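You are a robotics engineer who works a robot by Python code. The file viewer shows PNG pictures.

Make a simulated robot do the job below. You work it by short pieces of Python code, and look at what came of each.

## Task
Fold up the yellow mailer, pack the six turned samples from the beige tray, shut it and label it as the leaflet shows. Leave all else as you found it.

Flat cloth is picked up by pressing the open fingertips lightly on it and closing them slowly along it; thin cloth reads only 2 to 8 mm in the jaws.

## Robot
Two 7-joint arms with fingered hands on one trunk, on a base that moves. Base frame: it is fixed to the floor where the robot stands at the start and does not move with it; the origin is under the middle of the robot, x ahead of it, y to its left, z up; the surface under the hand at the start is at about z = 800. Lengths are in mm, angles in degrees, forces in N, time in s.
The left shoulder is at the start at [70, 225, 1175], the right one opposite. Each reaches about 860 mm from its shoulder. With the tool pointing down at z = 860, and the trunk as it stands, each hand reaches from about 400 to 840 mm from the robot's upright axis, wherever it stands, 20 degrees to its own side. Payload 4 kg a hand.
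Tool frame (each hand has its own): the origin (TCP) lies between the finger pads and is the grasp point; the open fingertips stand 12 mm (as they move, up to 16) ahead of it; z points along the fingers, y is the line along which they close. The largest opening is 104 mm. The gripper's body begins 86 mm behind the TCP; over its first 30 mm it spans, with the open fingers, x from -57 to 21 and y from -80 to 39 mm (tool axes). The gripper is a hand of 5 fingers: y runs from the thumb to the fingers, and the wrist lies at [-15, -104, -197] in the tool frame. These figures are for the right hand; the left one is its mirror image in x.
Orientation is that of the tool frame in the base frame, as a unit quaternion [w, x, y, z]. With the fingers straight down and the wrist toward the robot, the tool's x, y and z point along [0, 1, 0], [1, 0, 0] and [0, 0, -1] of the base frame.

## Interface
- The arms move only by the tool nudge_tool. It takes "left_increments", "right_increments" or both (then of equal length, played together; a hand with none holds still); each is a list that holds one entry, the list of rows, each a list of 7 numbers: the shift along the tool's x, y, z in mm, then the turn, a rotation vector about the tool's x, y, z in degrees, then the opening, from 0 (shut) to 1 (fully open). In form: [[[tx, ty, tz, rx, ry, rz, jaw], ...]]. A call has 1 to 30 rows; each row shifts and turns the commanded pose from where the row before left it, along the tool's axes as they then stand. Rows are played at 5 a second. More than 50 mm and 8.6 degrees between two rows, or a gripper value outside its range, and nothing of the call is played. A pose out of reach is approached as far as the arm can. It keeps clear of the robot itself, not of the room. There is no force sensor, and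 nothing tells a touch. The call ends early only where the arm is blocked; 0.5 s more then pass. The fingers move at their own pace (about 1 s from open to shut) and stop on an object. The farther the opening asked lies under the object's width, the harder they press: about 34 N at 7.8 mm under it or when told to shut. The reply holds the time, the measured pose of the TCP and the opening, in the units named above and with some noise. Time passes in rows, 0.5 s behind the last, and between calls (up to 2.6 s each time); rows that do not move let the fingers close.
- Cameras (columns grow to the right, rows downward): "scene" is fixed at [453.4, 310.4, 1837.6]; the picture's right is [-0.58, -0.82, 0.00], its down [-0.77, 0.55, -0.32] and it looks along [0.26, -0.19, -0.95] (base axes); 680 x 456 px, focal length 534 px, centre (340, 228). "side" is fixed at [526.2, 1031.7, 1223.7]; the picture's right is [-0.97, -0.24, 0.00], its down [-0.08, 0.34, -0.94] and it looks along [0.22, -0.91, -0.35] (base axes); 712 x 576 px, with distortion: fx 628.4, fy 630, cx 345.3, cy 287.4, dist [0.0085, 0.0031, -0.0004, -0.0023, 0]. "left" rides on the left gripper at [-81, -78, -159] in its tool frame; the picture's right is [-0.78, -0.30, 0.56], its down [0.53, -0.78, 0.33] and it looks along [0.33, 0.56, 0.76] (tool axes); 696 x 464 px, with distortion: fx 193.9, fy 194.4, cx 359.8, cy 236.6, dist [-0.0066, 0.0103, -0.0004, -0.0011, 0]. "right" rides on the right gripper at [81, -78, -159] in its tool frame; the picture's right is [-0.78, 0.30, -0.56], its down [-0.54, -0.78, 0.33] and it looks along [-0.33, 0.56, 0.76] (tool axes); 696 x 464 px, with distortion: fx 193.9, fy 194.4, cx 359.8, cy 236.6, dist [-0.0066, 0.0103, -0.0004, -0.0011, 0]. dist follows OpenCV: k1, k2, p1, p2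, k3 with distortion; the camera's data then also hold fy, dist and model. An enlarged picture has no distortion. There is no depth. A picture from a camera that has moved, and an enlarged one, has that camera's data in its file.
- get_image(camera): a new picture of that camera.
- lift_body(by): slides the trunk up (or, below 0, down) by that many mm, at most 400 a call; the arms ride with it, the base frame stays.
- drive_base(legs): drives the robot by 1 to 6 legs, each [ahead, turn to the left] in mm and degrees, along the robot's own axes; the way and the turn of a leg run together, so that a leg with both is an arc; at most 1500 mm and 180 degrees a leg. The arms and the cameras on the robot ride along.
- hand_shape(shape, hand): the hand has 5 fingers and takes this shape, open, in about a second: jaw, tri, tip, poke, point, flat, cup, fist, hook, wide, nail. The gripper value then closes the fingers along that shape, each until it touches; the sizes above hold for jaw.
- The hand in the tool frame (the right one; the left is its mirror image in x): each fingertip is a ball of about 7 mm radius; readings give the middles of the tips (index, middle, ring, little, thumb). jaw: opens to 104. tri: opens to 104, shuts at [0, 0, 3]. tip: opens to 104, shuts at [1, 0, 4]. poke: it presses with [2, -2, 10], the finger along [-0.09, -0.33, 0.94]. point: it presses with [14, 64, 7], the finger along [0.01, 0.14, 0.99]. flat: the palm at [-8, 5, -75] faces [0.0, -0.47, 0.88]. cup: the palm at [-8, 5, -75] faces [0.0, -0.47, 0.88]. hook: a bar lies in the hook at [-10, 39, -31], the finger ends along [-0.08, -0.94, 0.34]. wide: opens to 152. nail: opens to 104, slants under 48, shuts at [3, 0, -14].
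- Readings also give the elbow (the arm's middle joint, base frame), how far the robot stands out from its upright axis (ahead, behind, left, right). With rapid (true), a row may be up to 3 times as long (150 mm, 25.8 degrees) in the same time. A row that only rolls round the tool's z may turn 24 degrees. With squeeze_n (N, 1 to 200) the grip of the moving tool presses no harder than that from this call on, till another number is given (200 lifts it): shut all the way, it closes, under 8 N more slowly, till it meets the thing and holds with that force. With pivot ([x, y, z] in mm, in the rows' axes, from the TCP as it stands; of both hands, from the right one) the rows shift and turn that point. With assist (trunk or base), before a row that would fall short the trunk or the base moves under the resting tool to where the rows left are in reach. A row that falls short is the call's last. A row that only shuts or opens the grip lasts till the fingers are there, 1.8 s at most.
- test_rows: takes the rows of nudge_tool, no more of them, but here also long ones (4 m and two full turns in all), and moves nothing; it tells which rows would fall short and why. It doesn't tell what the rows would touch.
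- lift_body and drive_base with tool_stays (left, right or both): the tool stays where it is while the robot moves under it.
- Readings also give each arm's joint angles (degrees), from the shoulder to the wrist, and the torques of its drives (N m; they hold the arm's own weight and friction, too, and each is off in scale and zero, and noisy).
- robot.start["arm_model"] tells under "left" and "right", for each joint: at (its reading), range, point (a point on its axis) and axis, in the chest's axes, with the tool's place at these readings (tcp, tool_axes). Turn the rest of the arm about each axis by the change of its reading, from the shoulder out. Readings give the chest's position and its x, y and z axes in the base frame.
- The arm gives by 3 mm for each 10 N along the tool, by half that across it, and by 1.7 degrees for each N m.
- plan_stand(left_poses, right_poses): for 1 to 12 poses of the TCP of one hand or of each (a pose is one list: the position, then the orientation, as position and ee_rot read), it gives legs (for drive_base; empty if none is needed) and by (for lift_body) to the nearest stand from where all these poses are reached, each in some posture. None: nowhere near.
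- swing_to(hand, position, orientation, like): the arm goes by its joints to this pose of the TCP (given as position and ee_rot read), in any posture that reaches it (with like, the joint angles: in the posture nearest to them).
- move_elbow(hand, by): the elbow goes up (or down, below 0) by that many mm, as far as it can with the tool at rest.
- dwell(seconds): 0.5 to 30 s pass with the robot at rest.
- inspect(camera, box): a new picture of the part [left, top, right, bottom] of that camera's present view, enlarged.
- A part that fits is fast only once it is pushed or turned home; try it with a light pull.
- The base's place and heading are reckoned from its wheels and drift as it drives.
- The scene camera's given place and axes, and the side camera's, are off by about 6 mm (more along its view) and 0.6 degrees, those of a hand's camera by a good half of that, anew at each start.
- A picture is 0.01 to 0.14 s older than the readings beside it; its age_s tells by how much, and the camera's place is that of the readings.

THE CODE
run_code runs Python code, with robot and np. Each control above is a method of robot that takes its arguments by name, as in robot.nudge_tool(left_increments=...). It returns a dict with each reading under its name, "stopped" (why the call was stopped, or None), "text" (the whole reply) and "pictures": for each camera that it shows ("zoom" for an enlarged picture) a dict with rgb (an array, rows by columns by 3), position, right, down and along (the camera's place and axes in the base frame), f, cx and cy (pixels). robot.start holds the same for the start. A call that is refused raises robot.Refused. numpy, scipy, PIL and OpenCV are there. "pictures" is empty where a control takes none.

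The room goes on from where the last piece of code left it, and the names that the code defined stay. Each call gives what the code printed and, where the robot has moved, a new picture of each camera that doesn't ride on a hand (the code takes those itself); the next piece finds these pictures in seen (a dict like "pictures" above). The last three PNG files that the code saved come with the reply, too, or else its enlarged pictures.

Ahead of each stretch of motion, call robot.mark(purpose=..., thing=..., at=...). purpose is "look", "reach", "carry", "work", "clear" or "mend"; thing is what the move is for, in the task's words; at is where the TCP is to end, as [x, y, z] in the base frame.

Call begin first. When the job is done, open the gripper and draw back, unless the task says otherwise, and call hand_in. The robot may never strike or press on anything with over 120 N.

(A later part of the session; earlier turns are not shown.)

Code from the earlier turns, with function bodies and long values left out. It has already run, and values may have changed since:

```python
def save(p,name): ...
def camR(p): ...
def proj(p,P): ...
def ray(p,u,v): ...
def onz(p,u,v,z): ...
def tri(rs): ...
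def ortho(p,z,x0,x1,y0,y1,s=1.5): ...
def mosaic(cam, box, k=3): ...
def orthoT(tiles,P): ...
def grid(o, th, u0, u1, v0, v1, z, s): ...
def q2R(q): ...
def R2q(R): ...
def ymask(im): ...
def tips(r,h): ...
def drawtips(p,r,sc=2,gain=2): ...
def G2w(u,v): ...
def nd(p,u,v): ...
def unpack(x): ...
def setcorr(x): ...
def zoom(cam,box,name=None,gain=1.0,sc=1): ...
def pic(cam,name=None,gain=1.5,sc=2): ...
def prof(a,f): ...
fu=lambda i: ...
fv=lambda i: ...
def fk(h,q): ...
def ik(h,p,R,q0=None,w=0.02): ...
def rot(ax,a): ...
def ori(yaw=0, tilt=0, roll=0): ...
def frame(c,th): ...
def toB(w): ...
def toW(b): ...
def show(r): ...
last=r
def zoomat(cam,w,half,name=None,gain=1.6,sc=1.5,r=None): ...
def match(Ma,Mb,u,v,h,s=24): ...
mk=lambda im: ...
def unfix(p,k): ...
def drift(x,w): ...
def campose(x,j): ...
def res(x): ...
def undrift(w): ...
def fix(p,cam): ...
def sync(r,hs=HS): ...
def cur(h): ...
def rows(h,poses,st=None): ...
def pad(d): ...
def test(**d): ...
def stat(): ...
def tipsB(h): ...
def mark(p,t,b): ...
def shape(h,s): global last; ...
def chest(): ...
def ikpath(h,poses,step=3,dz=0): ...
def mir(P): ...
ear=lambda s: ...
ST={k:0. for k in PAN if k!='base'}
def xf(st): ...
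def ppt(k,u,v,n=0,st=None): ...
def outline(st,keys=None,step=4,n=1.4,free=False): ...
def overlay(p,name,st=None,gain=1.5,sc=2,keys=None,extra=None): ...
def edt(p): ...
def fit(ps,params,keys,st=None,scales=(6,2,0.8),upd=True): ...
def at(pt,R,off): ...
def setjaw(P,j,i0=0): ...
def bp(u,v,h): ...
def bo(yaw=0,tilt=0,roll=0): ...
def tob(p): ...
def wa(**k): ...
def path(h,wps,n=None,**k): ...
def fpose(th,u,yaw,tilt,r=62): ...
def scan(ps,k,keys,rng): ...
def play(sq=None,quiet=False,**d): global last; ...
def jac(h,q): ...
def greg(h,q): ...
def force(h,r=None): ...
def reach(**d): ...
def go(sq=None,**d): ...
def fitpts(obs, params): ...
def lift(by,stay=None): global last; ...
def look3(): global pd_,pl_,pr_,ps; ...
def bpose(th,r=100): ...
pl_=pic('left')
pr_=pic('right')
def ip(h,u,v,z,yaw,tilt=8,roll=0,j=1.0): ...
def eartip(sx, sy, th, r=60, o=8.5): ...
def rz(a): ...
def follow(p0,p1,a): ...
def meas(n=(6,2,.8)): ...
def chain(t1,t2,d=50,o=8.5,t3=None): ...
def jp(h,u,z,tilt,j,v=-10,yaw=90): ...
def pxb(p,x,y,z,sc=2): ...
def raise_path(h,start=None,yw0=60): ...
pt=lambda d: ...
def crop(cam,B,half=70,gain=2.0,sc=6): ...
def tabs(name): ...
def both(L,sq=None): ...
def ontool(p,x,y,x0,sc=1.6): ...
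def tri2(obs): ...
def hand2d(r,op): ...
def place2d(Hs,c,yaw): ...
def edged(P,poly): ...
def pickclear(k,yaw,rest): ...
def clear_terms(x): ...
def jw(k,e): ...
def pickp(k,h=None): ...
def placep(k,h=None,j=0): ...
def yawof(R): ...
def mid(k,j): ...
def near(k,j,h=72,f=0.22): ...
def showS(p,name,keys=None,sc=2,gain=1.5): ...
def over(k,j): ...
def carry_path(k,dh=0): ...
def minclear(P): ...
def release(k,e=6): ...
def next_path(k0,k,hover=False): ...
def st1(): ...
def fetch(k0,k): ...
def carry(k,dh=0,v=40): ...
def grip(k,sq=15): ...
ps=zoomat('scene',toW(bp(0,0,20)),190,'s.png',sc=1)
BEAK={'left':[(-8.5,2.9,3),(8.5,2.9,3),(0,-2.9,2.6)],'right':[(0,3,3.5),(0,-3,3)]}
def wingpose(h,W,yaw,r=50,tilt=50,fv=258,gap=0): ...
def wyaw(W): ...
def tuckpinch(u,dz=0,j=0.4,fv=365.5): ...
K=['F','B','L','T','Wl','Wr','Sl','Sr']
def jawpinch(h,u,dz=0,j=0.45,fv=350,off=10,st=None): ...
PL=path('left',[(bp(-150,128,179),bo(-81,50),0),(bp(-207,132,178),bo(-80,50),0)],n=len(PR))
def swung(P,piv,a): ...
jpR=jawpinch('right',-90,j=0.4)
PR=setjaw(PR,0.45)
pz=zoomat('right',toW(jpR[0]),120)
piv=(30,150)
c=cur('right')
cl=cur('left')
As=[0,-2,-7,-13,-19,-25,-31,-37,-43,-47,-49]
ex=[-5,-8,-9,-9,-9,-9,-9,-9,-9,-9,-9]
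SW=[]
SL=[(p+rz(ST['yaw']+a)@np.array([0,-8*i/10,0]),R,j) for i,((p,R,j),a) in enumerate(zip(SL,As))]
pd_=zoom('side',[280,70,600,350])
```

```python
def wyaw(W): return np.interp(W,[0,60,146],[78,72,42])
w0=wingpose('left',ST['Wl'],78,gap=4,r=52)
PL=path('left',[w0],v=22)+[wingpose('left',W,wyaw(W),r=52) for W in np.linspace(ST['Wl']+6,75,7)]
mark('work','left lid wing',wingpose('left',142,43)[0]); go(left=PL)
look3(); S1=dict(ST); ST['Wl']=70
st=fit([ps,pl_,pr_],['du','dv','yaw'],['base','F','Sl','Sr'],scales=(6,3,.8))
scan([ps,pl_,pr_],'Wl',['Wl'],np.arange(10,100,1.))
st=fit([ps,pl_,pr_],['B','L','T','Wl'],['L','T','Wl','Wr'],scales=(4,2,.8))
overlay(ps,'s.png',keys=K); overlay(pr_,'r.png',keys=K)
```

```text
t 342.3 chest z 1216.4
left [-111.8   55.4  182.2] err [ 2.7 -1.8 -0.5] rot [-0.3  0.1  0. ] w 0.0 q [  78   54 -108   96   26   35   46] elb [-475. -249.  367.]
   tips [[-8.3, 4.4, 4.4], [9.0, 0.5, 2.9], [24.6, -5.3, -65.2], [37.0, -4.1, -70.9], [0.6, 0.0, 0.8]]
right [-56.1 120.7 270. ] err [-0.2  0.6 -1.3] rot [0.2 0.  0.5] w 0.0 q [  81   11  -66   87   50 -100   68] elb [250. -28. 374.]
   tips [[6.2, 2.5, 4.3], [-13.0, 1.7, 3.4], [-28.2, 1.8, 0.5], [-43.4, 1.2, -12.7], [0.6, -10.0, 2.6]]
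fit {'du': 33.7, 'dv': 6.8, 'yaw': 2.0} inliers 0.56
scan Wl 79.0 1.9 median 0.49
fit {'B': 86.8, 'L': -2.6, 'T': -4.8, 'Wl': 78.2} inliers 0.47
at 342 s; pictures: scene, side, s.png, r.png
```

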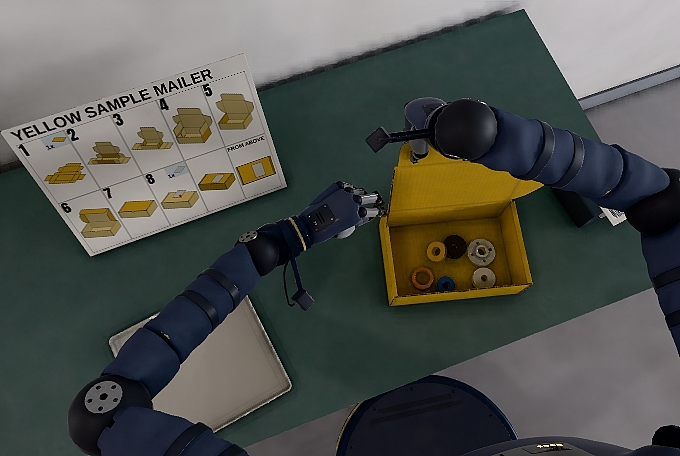

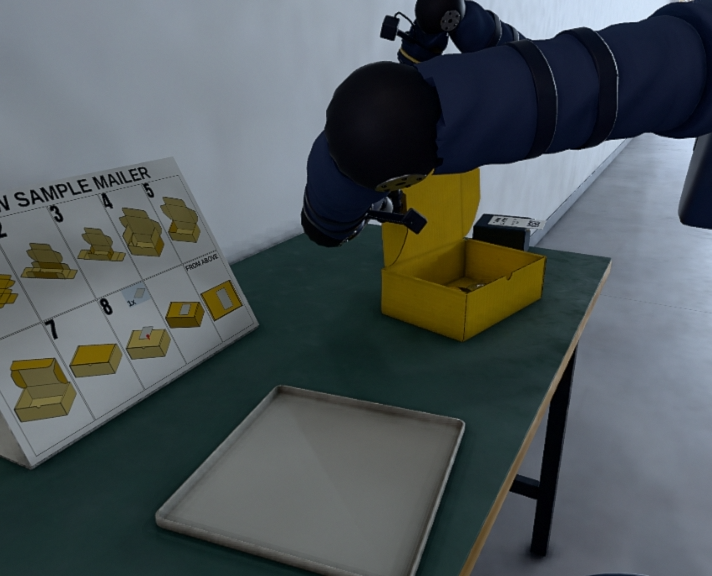

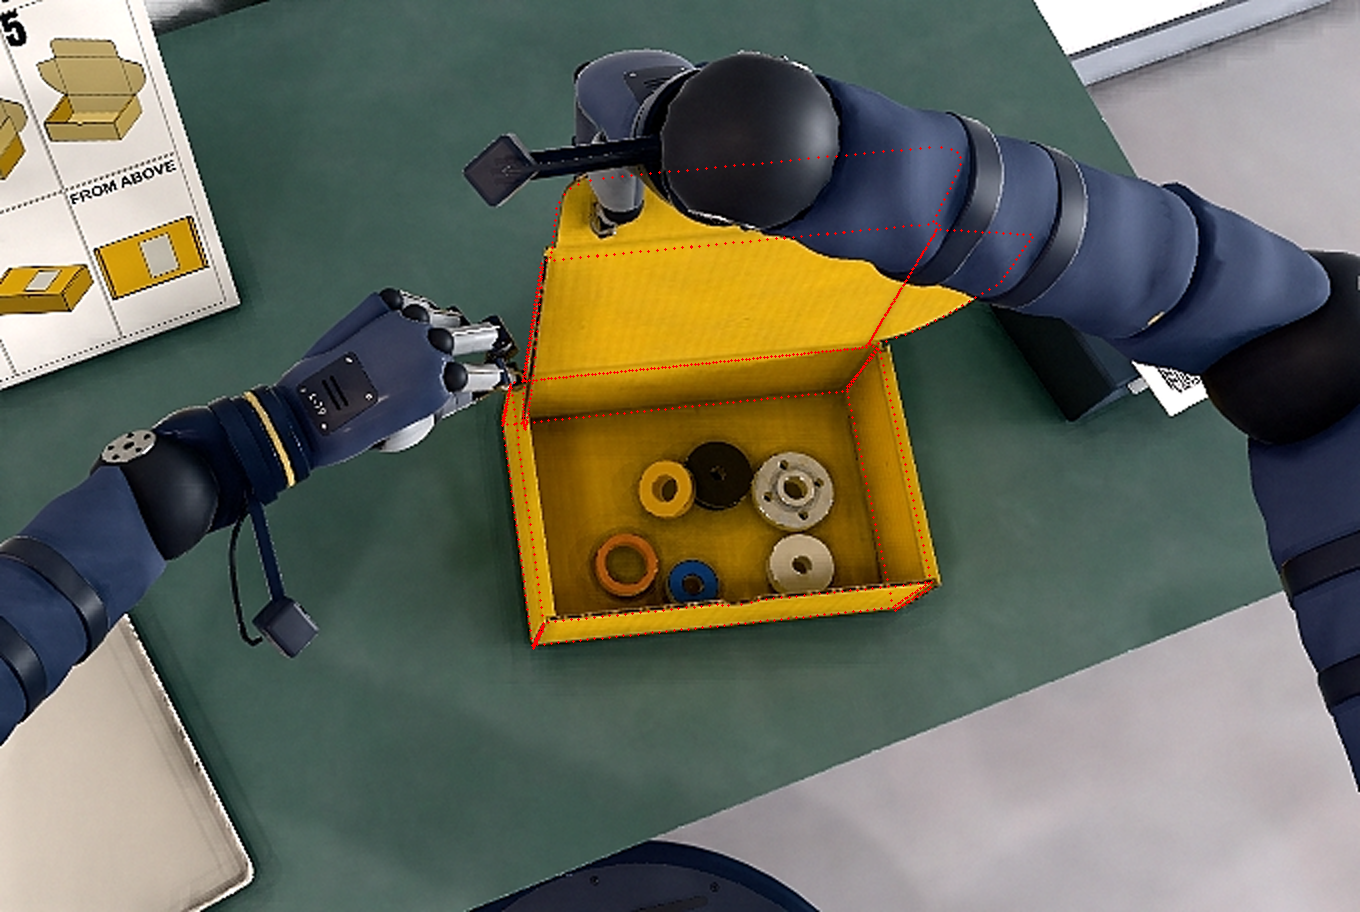

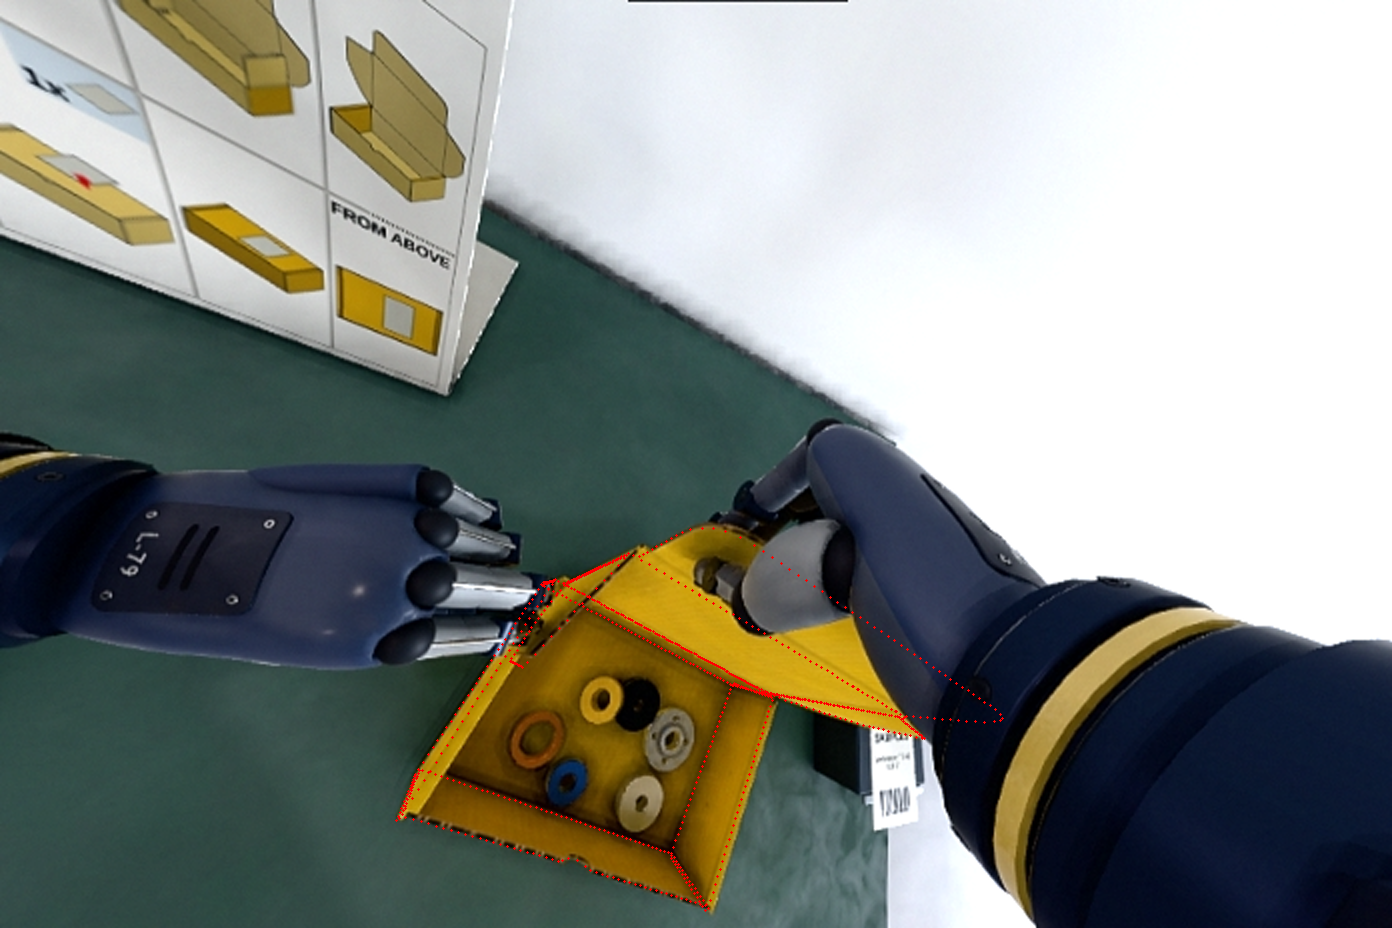

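```python
ST.update(S1)
PL=[wingpose('left',W,wyaw(W),r=52) for W in [82,92,102,112,122,131,138,142]]
go(left=PL)
look3(); ST['Wl']=140
st=fit([ps,pl_,pr_],['du','dv','yaw'],['base','F','Sl','Sr'],scales=(6,3,.8))
scan([ps,pl_,pr_],'Wl',['Wl'],np.arange(110,165,1.))
st=fit([ps,pl_,pr_],['B','L','T','Wl'],['L','T','Wl','Wr'],scales=(4,2,.8))
overlay(ps,'s.png',keys=K); pz=zoomat('right',toW(bp(-90,70,200)),130); overlay(pz,'r.png',keys=K,sc=1.5)
```

```text
t 344.4 chest z 1217.9
left [-51.4  61.6 182.2] err [ 0.3 -2.1  0.1] rot [-0.3  0.5 -0. ] w 0.0 q [ 27  41 -48 115  37 -13  10] elb [-417. -318.  194.]
   tips [[-8.3, 4.4, 4.4], [9.0, 0.5, 2.9], [24.6, -5.3, -65.2], [37.0, -4.1, -70.9], [0.6, 0.0, 0.8]]
right [-55.1 120.  271.6] err [ 0.7 -0.1  0.3] rot [0.2 0.1 0.4] w 0.0 q [  80   11  -66   87   50 -100   68] elb [255. -30. 374.]
   tips [[6.2, 2.5, 4.3], [-11.4, 1.9, 3.4], [-29.2, 0.7, -0.5], [-43.2, 0.5, -13.8], [0.6, -10.0, 2.6]]
fit {'du': 37.6, 'dv': 11.0, 'yaw': 0.7} inliers 0.38
scan Wl 137.0 1.52 median 0.91
fit {'B': 84.7, 'L': 0.2, 'T': -1.7, 'Wl': 137.7} inliers 0.37
at 344 s; pictures: scene, side, s.png, r.png
```

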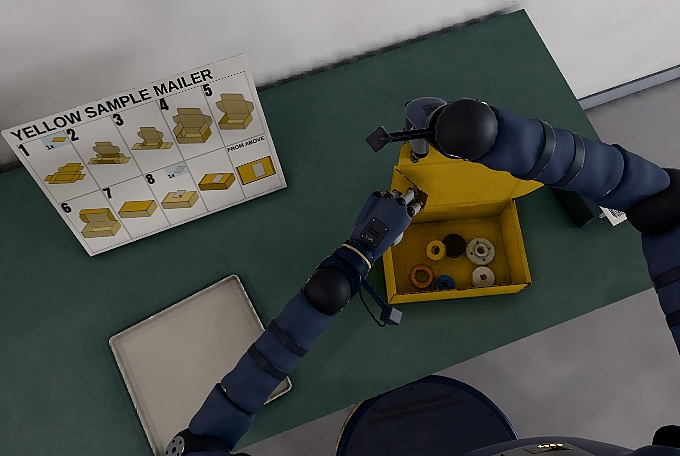

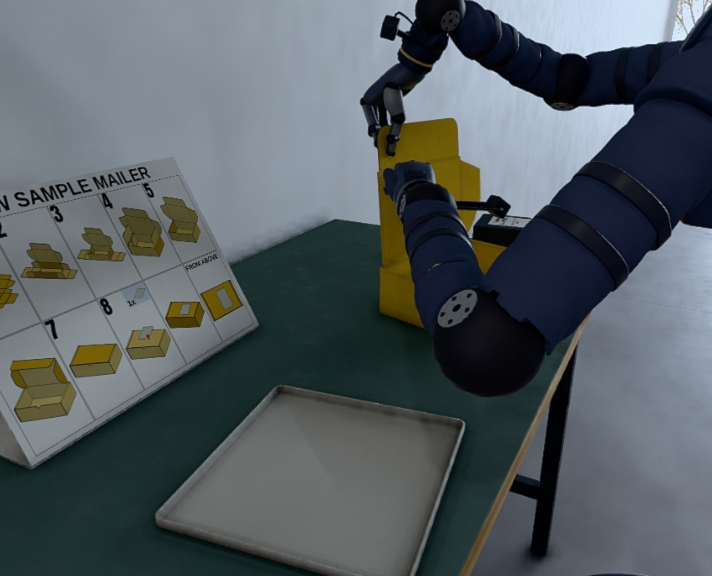

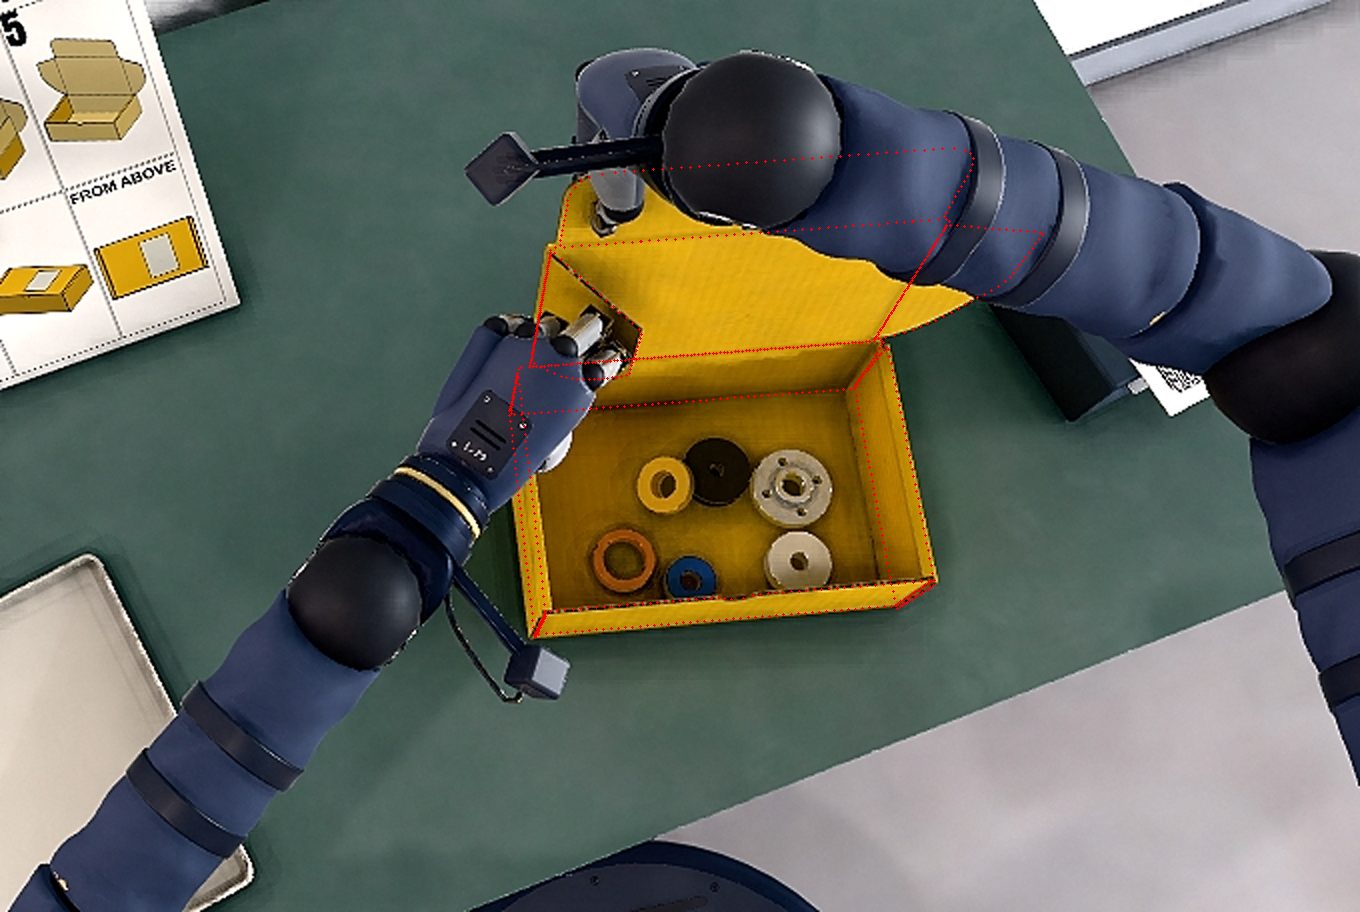

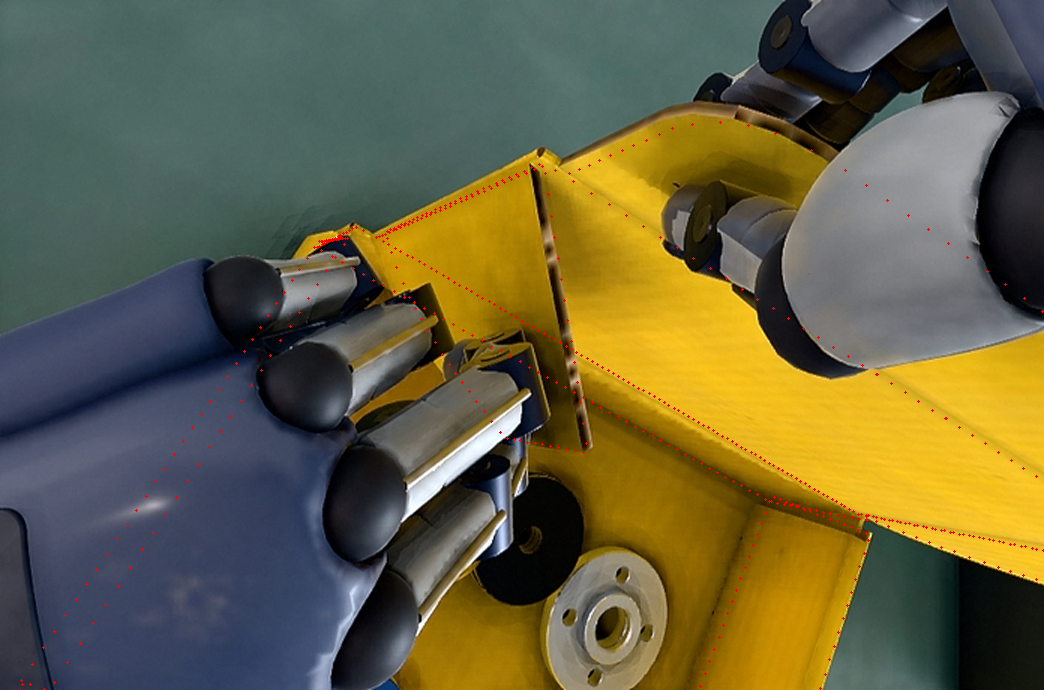

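```python
S2=dict(ST); ST.update(S1)
PL=[wingpose('left',W,wyaw(W),r=52) for W in [146,149,149]]+[wingpose('left',W,y,r=r) for W,y,r in [(138,43,53),(120,43,55),(100,43,58),(82,43,60)]]
print(np.round([tob(p[0]) for p in PL]).astype(int).tolist())
go(left=PL)
ST.update(S2); look3(); ST['Wl']=95
st=fit([ps,pl_,pr_],['du','dv','yaw'],['base','F','Sl','Sr'],scales=(6,3,.8))
scan([ps,pl_,pr_],'Wl',['Wl'],np.arange(70,125,1.))
st=fit([ps,pl_,pr_],['B','L','T','Wl'],['L','T','Wl','Wr'],scales=(4,2,.8))
overlay(ps,'s.png',keys=K); pz=zoomat('right',toW(bp(-90,70,200)),130); overlay(pz,'r.png',keys=K,sc=1.5)
```

```text
[[-83, 59, 182], [-81, 60, 182], [-81, 60, 182], [-87, 54, 182], [-103, 43, 184], [-124, 37, 184], [-144, 40, 184]]
t 346.3 chest z 1217.8
left [-107.9   45.4  182.8] err [ 2.4 -0.2 -1.1] rot [-0.2  0.4 -0. ] w 0.0 q [ 28  53 -51 117  42  -4  12] elb [-462. -346.  236.]
   tips [[-8.3, 4.4, 4.4], [9.0, 0.5, 2.9], [25.5, -3.8, -65.4], [37.0, -4.1, -70.9], [0.6, 0.0, 0.8]]
right [-56.7 119.6 271.6] err [-0.9 -0.5  0.3] rot [0.3 0.3 0.5] w 0.0 q [  81   11  -66   87   50 -100   68] elb [255. -30. 374.]
   tips [[6.2, 2.5, 4.3], [-11.4, 1.9, 3.4], [-29.2, 0.7, -0.5], [-43.2, 0.5, -13.8], [0.6, -10.0, 2.6]]
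fit {'du': 34.9, 'dv': 17.9, 'yaw': 2.3} inliers 0.55
scan Wl 100.0 1.86 median 1.1
fit {'B': 85.8, 'L': 1.8, 'T': -3.9, 'Wl': 100.1} inliers 0.47
at 346 s; pictures: scene, side, s.png, r.png
```

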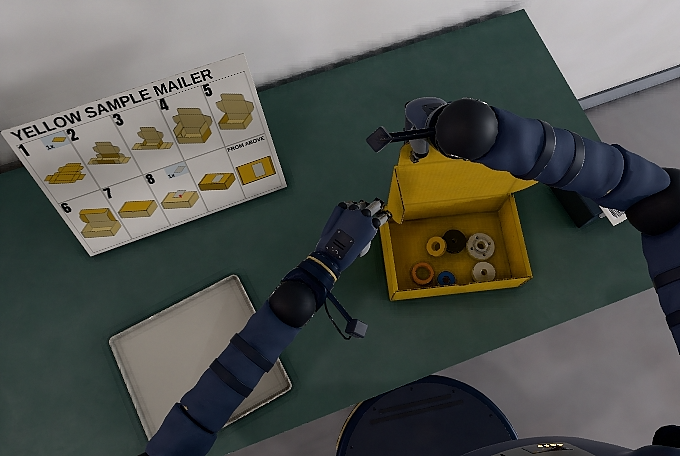

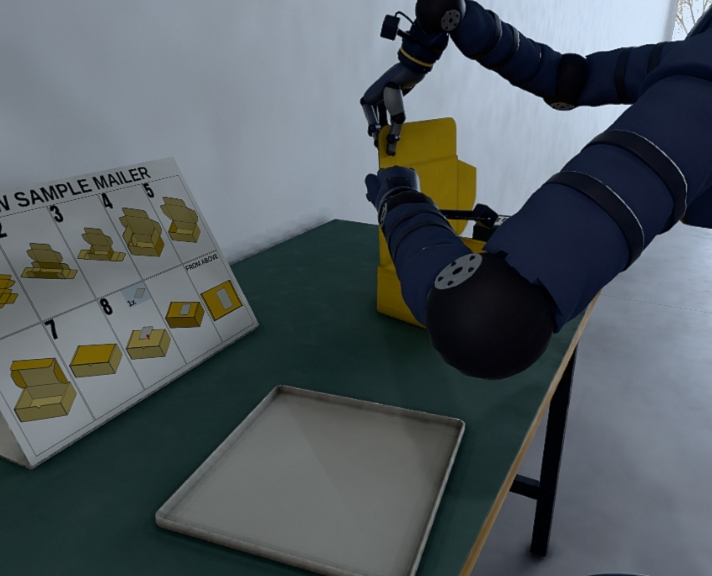

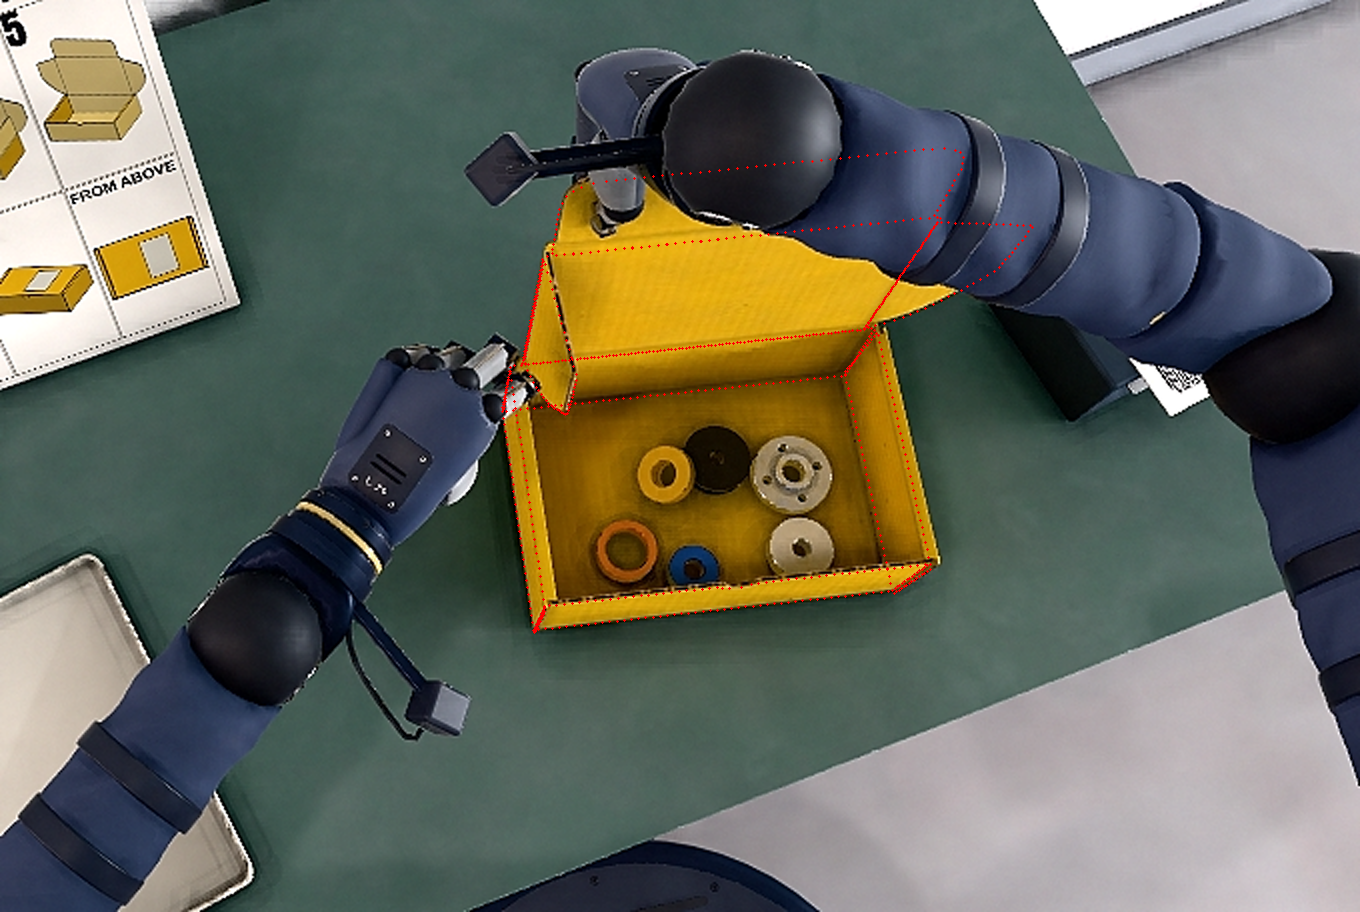

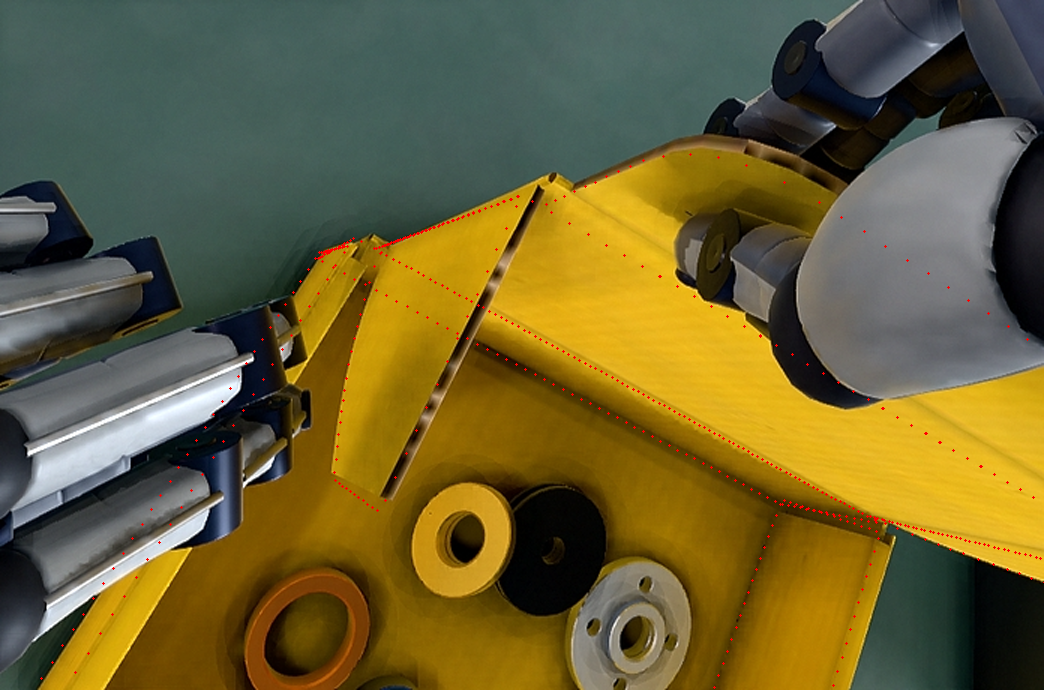

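```python
BEAK['right']=[(6,3,4),(-12,1,3),(-27,0,0),(0,-3,3)]
def wingposeR(W,yaw,r=55,tilt=50,fv=258,gap=0,st0=None):
    st=dict(st0 or ST); st['Wr']=W; n=xf(st)['Wr'][0][:,2]; R=ori(st['yaw']+yaw,tilt)
    lead=max((R@np.array(o))@n for o in BEAK['right']); c=R@np.array(BEAK['right'][0]); c=c-(c@n)*n
    return (ppt('Wr',118+r,fv,0,st)-n*(8.4+lead+gap)-c,R,0.0)
def wyawR(W): return np.interp(W,[0,60,90,145],[76,66,56,30])
HSPH=np.array([(0,0,3,12),(20,25,-45,30),(0,-35,-55,25),(18,0,-95,42),(15,-50,-135,42),(15,-104,-197,48),(-81,-78,-159,30),(-40,-85,-165,15)],float)
def hsph(h,P):
    S=HSPH.copy()
    if h=='right': S[:,0]*=-1
    return P[0]+S[:,:3]@P[1].T,S[:,3]
def handgap(PL,PR):
    d,n=pad({'l':PL,'r':PR}); out=[]
    for a,b in zip(d['l'],d['r']):
        A,ra=hsph('left',a); Bq,rb=hsph('right',b); out.append((np.linalg.norm(A[:,None]-Bq[None],axis=2)-ra[:,None]-rb[None]).min())
    return np.round(out).astype(int).tolist()
c=cur('right'); STp=wa(L=-1,T=-1,B=85)
wR=wingposeR(-3,76,gap=10,st0=STp); print(np.round(tob(wR[0])))
PR=[(c[0],c[1],0.5)]*2+path('right',[(c[0]+[0,0,56],c[1],0.5),(bp(-40,106,340),bo(10,2),0.4),(bp(110,118,335),bo(48,27),0),(bp(186,138,260),bo(70,45),0),wR],start=(c[0],c[1],0.5),v=42,w=8)
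cl=cur('left'); topL=jawpinch('left',90,56,1.0,365,3,STp)
PL=[cl]*3+path('left',[(bp(-160,15,240),bo(-38,38),0),(bp(-120,50,325),bo(-25,18),0.4),(bp(0,95,342),bo(-10,2),0.8),topL],n=len(PR)-2)
print(len(PR),len(PL)); print(np.round([tob(p[0]) for p in PR]).astype(int).tolist()); print(np.round([tob(p[0]) for p in PL]).astype(int).tolist()); print(handgap(PL,PR))
arcR=[wingposeR(W,wyawR(W),st0=STp) for W in np.linspace(0,145,12)]
pinL=jawpinch('left',90,0,0,365,3,STp)
print(handgap([pinL],arcR))
ikpath('right',PR+arcR,4); ikpath('left',PL+[pinL],4); test(right=PR+arcR,left=PL+[pinL])
```

```text
[178. 125. 175.]
18 19
[[-86, 106, 271], [-86, 106, 271], [-86, 106, 297], [-86, 106, 328], [-60, 106, 338], [-29, 106, 340], [-3, 107, 340], [23, 109, 339], [49, 111, 338], [73, 113, 337], [97, 116, 336], [120, 120, 333], [147, 126, 319], [171, 133, 296], [185, 138, 269], [186, 136, 238], [182, 130, 197], [178, 125, 175]]
[[-144, 34, 184], [-144, 34, 184], [-144, 34, 184], [-150, 27, 196], [-158, 18, 220], [-160, 15, 243], [-156, 19, 267], [-147, 28, 292], [-134, 39, 313], [-120, 50, 325], [-103, 59, 330], [-80, 69, 335], [-54, 79, 339], [-26, 88, 341], [0, 95, 342], [26, 101, 342], [51, 107, 342], [77, 111, 342], [90, 113, 342]]
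[74, 74, 85, 100, 119, 137, 139, 144, 138, 141, 154, 167, 174, 176, 171, 153, 142, 131, 121]
[85, 85, 84, 81, 77, 73, 68, 63, 58, 53, 47, 41]
0 [  81   11  -66   87   50 -100   68] 0.0 elb [252. -28. 373.]
4 [  85   16  -62   93   52 -102   62] 0.0 elb [278. -27. 401.]
8 [ 68  43 -47 114  56 -76  34] 0.0 elb [429. -89. 338.]
12 [ 46  60 -30 103 102 -47 -28] 0.0 elb [ 509. -181.  309.]
16 [ 36  52 -33  74 144 -63 -88] 0.0 elb [ 484. -185.  259.]
20 [ 24  59 -32  86 152 -53 -94] 0.0 elb [ 513. -229.  262.]
24 [  10   66  -28  108  162  -27 -102] 0.0 elb [ 541. -274.  282.]
28 [   4   56  -28  125  162   15 -113] 0.0 elb [ 512. -290.  226.]
29 [   4   50  -30  127  161   24 -117] 0.0 elb [ 489. -289.  199.]
0 [ 28  54 -51 117  43  -3  12] 0.0 elb [-465. -346.  242.]
4 [ 31  58 -46 127  35 -20  27] 0.0 elb [-479. -350.  265.]
8 [ 63  43 -51 127  47 -69  39] 0.0 elb [-439. -221.  314.]
12 [ 81  19 -61 105  49 -91  52] 0.0 elb [-331. -120.  377.]
16 [ 89  -4 -65  74  52 -96  57] 0.0 elb [-199.  -88.  424.]
19 [ 86 -11 -69  64  50 -93  59] 0.0 elb [-156.  -90.  403.]
test 30 every row is in reach
left fingertips at the last pose, as now bent (base frame): [[617.0, -180.0, 1080.0], [624.0, -163.0, 1081.0], [635.0, -152.0, 1150.0], [642.0, -142.0, 1155.0], [618.0, -171.0, 1082.0]]
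right fingertips at the last pose, as now bent (base frame): [[581.0, -134.0, 979.0], [580.0, -151.0, 980.0], [577.0, -168.0, 981.0], [568.0, -183.0, 989.0], [572.0, -140.0, 971.0]]
at 346 s; pictures: scene, side
```

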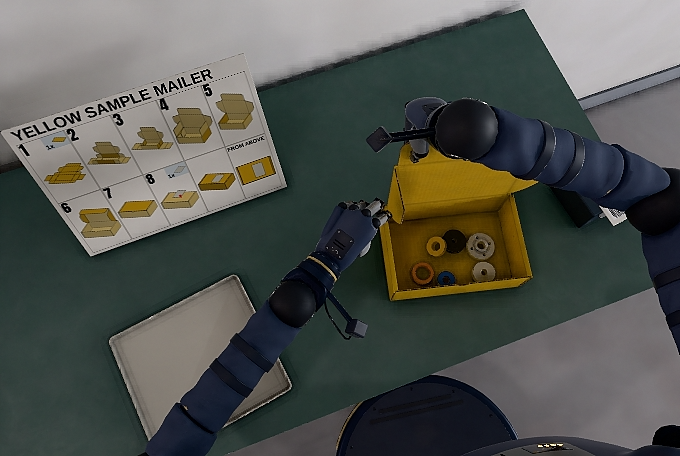

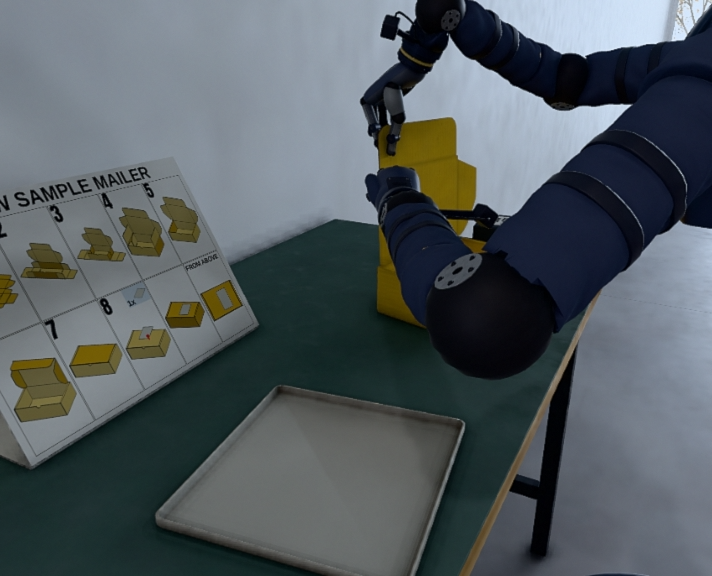

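```python
mark('reach','lid of the mailer',pinL[0])
go(right=PR,left=PL); shape('left','jaw')
look3(); pd_=zoom('side',[280,70,600,350]); ST.update(L=-1,T=-1,B=85)
st=fit([ps,pl_,pr_,pd_],['du','dv','yaw'],['base','F','Sl','Sr'],scales=(5,2,.8))
st=fit([ps,pl_,pr_,pd_],['B','L','T','Wl','Wr'],['L','T','Wl','Wr'],scales=(6,2,.8))
overlay(pd_,'d.png',keys=K,sc=1.4); overlay(pr_,'r.png',keys=K); overlay(pl_,'l.png',keys=K); print(np.round(tob(ppt('T',90,365)),1))
```

```text
t 352.0 chest z 1220.3
left [121.1 133.3 341.2] err [ 0.8 -1.1 -1. ] rot [-0.1  0.3 -0.2] w 97.2 q [ 97 -11 -74  61  62 -91  60] elb [-155.  -92.  467.]
   tips [[-8.8, 59.4, 3.0], [7.7, 58.3, 3.7], [25.3, -7.1, -55.3], [36.3, -8.5, -62.1], [-0.2, -58.9, 2.1]]
right [207.7 149.5 173.7] err [-0.3 -0.4 -0.9] rot [0.1 0.2 0.1] w 0.0 q [ 34  49 -31  71 144 -66 -91] elb [ 474. -185.  244.]
   tips [[7.2, 3.9, 3.9], [-13.4, 2.5, 3.2], [-27.9, 3.5, 1.2], [-42.8, 6.8, -12.1], [-1.8, 1.2, -0.4]]
fit {'du': 40.1, 'dv': 21.3, 'yaw': 2.1} inliers 0.49
fit {'B': 84.5, 'L': 2.6, 'T': -0.4, 'Wl': 95.6, 'Wr': -2.4} inliers 0.48
[ 90.   99.9 283.8]
at 354 s; pictures: scene, side, d.png, r.png, l.png
```

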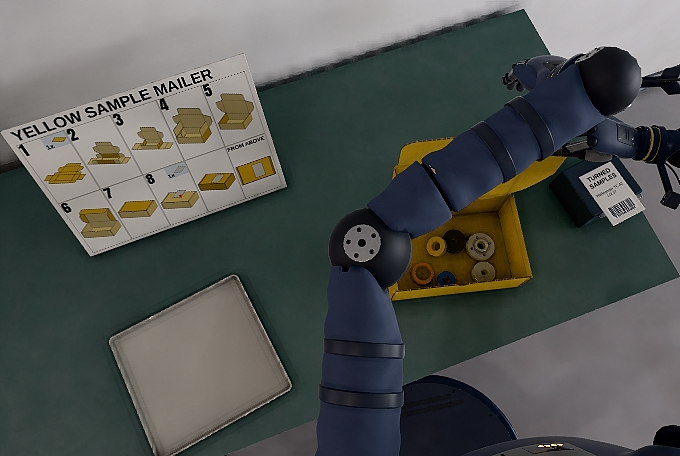

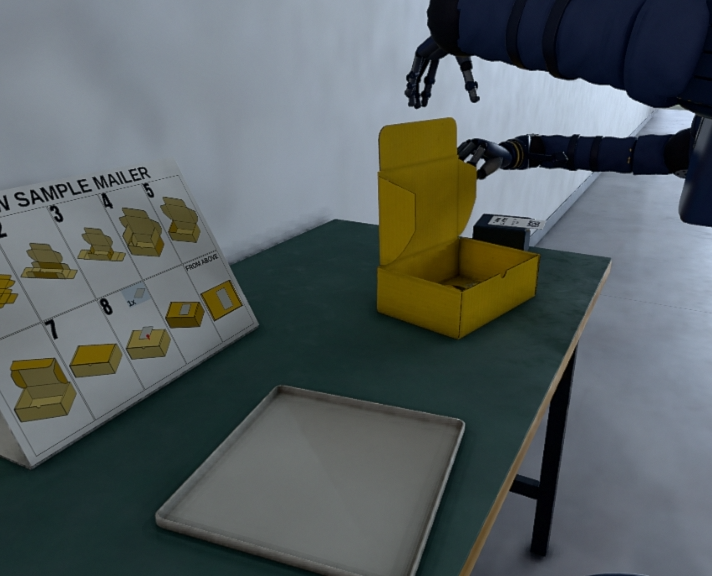

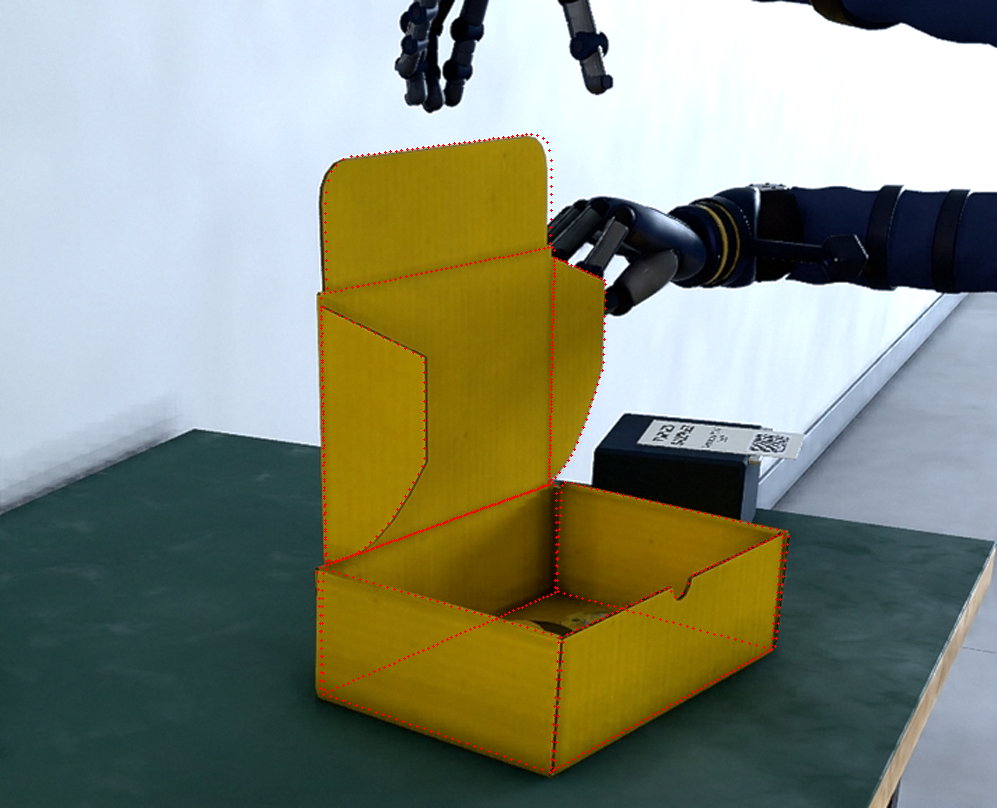

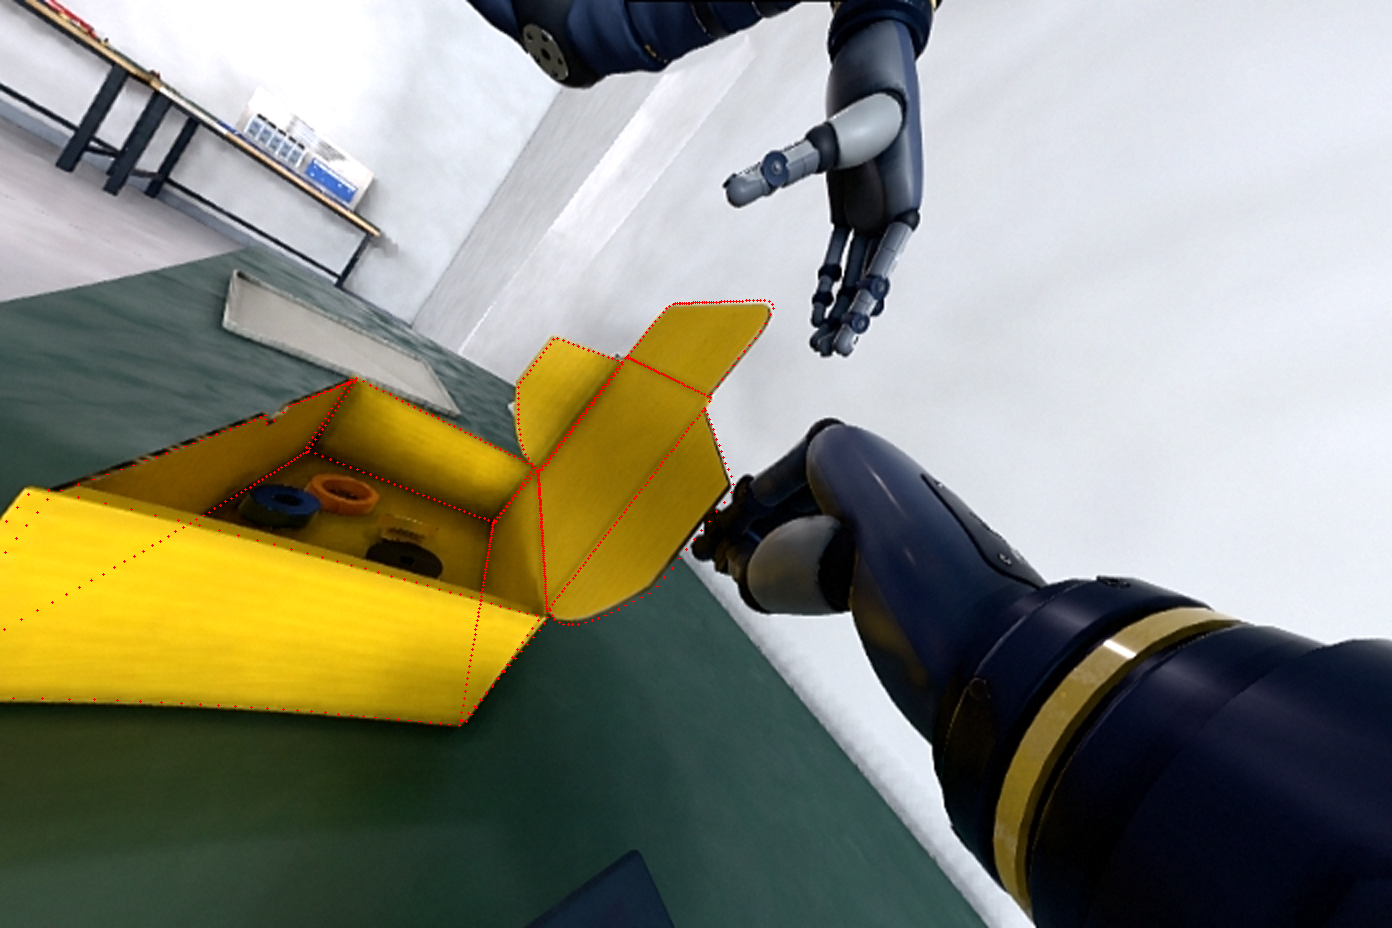

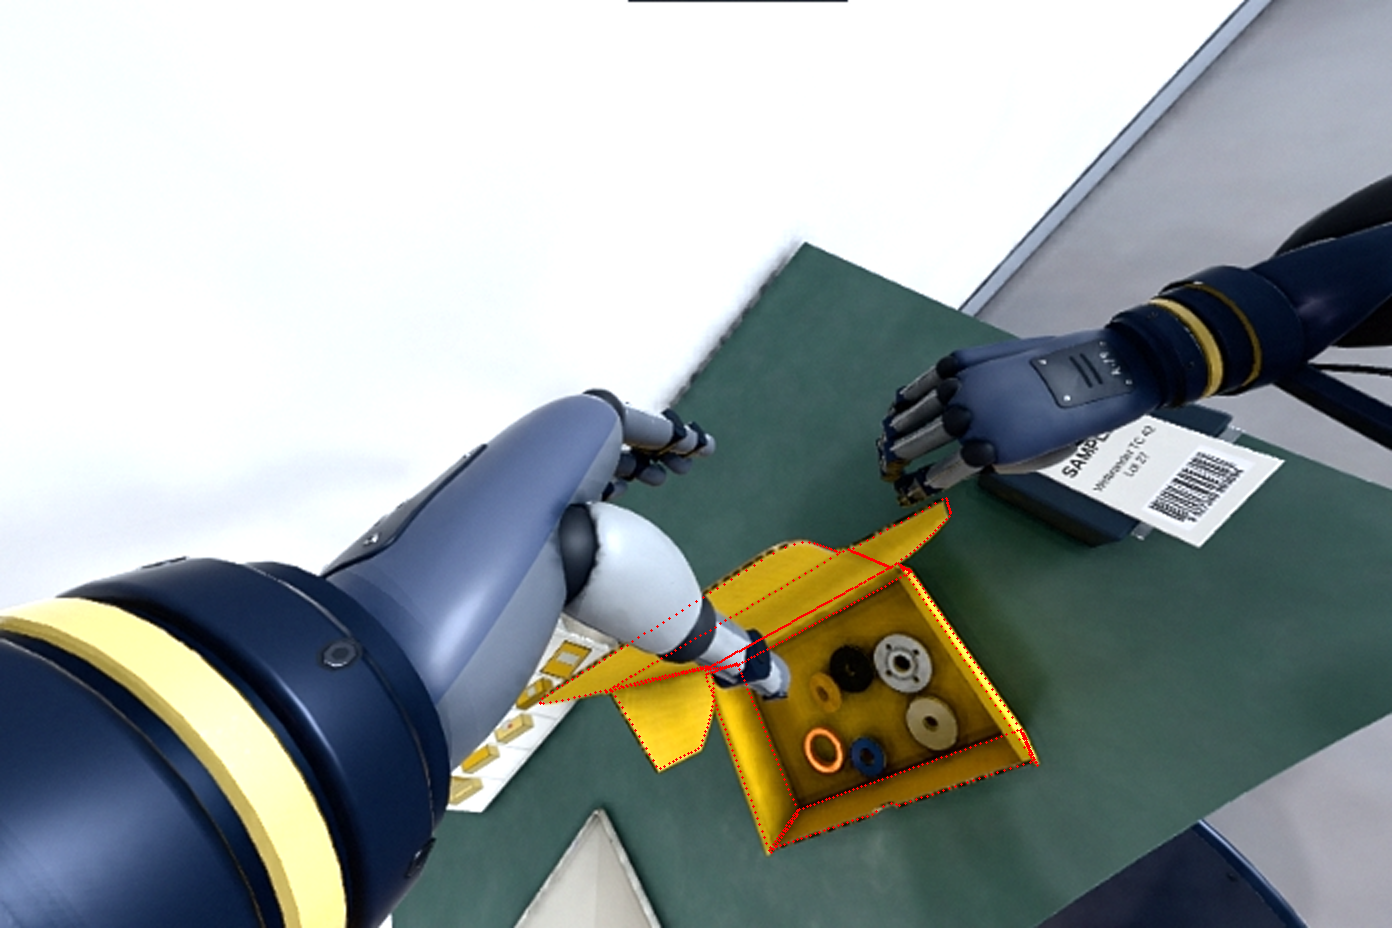

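```python
ST.update(du=38,dv=20,L=2.0,T=-0.6,B=84.3); S1=dict(ST)
pinL=jawpinch('left',89,0,0.45,364,3)
PL=setjaw(path('left',[jawpinch('left',89,30,0.6,364,3),pinL],v=22),0.5)
go(left=PL+[(pinL[0],pinL[1],0.0)]*2,sq=200)
pz=zoomat('left',toW(pinL[0]),120); save(drawtips(pz,last,1.2,1.5),'l.png')
tp=last['left_fingertips']; print(tp)
if tp[0][1]-tp[4][1]>8:
    PR=[wingposeR(W,wyawR(W),st0=S1,gap=g) for W,g in [(-2,3)]+[(W,0) for W in np.r_[np.linspace(6,130,12),136]]]
    mark('work','right lid wing',PR[-1][0]); go(right=PR)
    look3(); ST['Wr']=135
    st=fit([ps,pl_,pr_],['du','dv','yaw'],['base','F','Sl','Sr'],scales=(6,3,.8))
    scan([ps,pl_,pr_],'Wr',['Wr'],np.arange(100,165,1.))
    st=fit([ps,pl_,pr_],['B','L','T','Wr'],['L','T','Wl','Wr'],scales=(4,2,.8))
    overlay(ps,'s.png',keys=K); pz=zoomat('left',toW(bp(90,70,200)),130); overlay(pz,'l2.png',keys=K,sc=1.5)
```

```text
t 358.2 chest z 1219.8
left [125.7 127.3 284.6] err [ 2.5 -0.9 -1.3] rot [-0.2  0.1 -0.3] w 0.0 q [ 96  -8 -85  68  64 -83  68] elb [-174.  -89.  457.]
   tips [[-5.9, 3.6, 3.9], [9.4, 4.2, 2.7], [27.9, 2.1, 0.8], [42.2, 1.6, -11.9], [-1.1, -8.1, 1.9]]
right [207.5 149.7 173.7] err [-0.4 -0.2 -0.9] rot [0.1 0.2 0.1] w 0.0 q [ 34  49 -31  71 144 -66 -91] elb [ 473. -185.  240.]
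   tips [[7.0, 0.0, 3.1], [-8.2, 4.7, 3.9], [-27.9, 3.5, 1.2], [-42.8, 6.8, -12.1], [0.7, 3.9, 0.0]]
[[-5.9, 3.6, 3.9], [9.4, 4.2, 2.7], [27.9, 2.1, 0.8], [42.2, 1.6, -11.9], [-1.1, -8.1, 1.9]]
t 361.5 chest z 1217.5
left [124.1 128.7 284.2] err [ 0.8  0.4 -1.7] rot [-0.2  0.2 -0.3] w 0.0 q [ 96  -8 -85  68  64 -83  68] elb [-172.  -89.  456.]
   tips [[-6.3, 2.6, 2.9], [10.6, 3.6, 1.7], [30.9, 0.9, 1.8], [43.2, 0.6, -11.3], [-0.1, -8.2, 3.0]]
right [129.4  76.7 178.8] err [ 1.3  2.3 -1.1] rot [-0.2  0.3  0. ] w 0.0 q [ 14  62 -44 126 140  23 -85] elb [ 529. -261.  262.]
   tips [[7.0, 0.0, 3.1], [-7.8, 4.2, 2.7], [-27.9, 3.5, 1.2], [-42.8, 6.8, -12.1], [0.7, 3.9, 0.0]]
fit {'du': 35.2, 'dv': 19.5, 'yaw': 2.9} inliers 0.37
scan Wr 131.0 1.63 median 0.79
fit {'B': 87.3, 'L': -4.7, 'T': 8.9, 'Wr': 130.7} inliers 0.38
at 361 s; pictures: scene, side, l.png, s.png, l2.png
```

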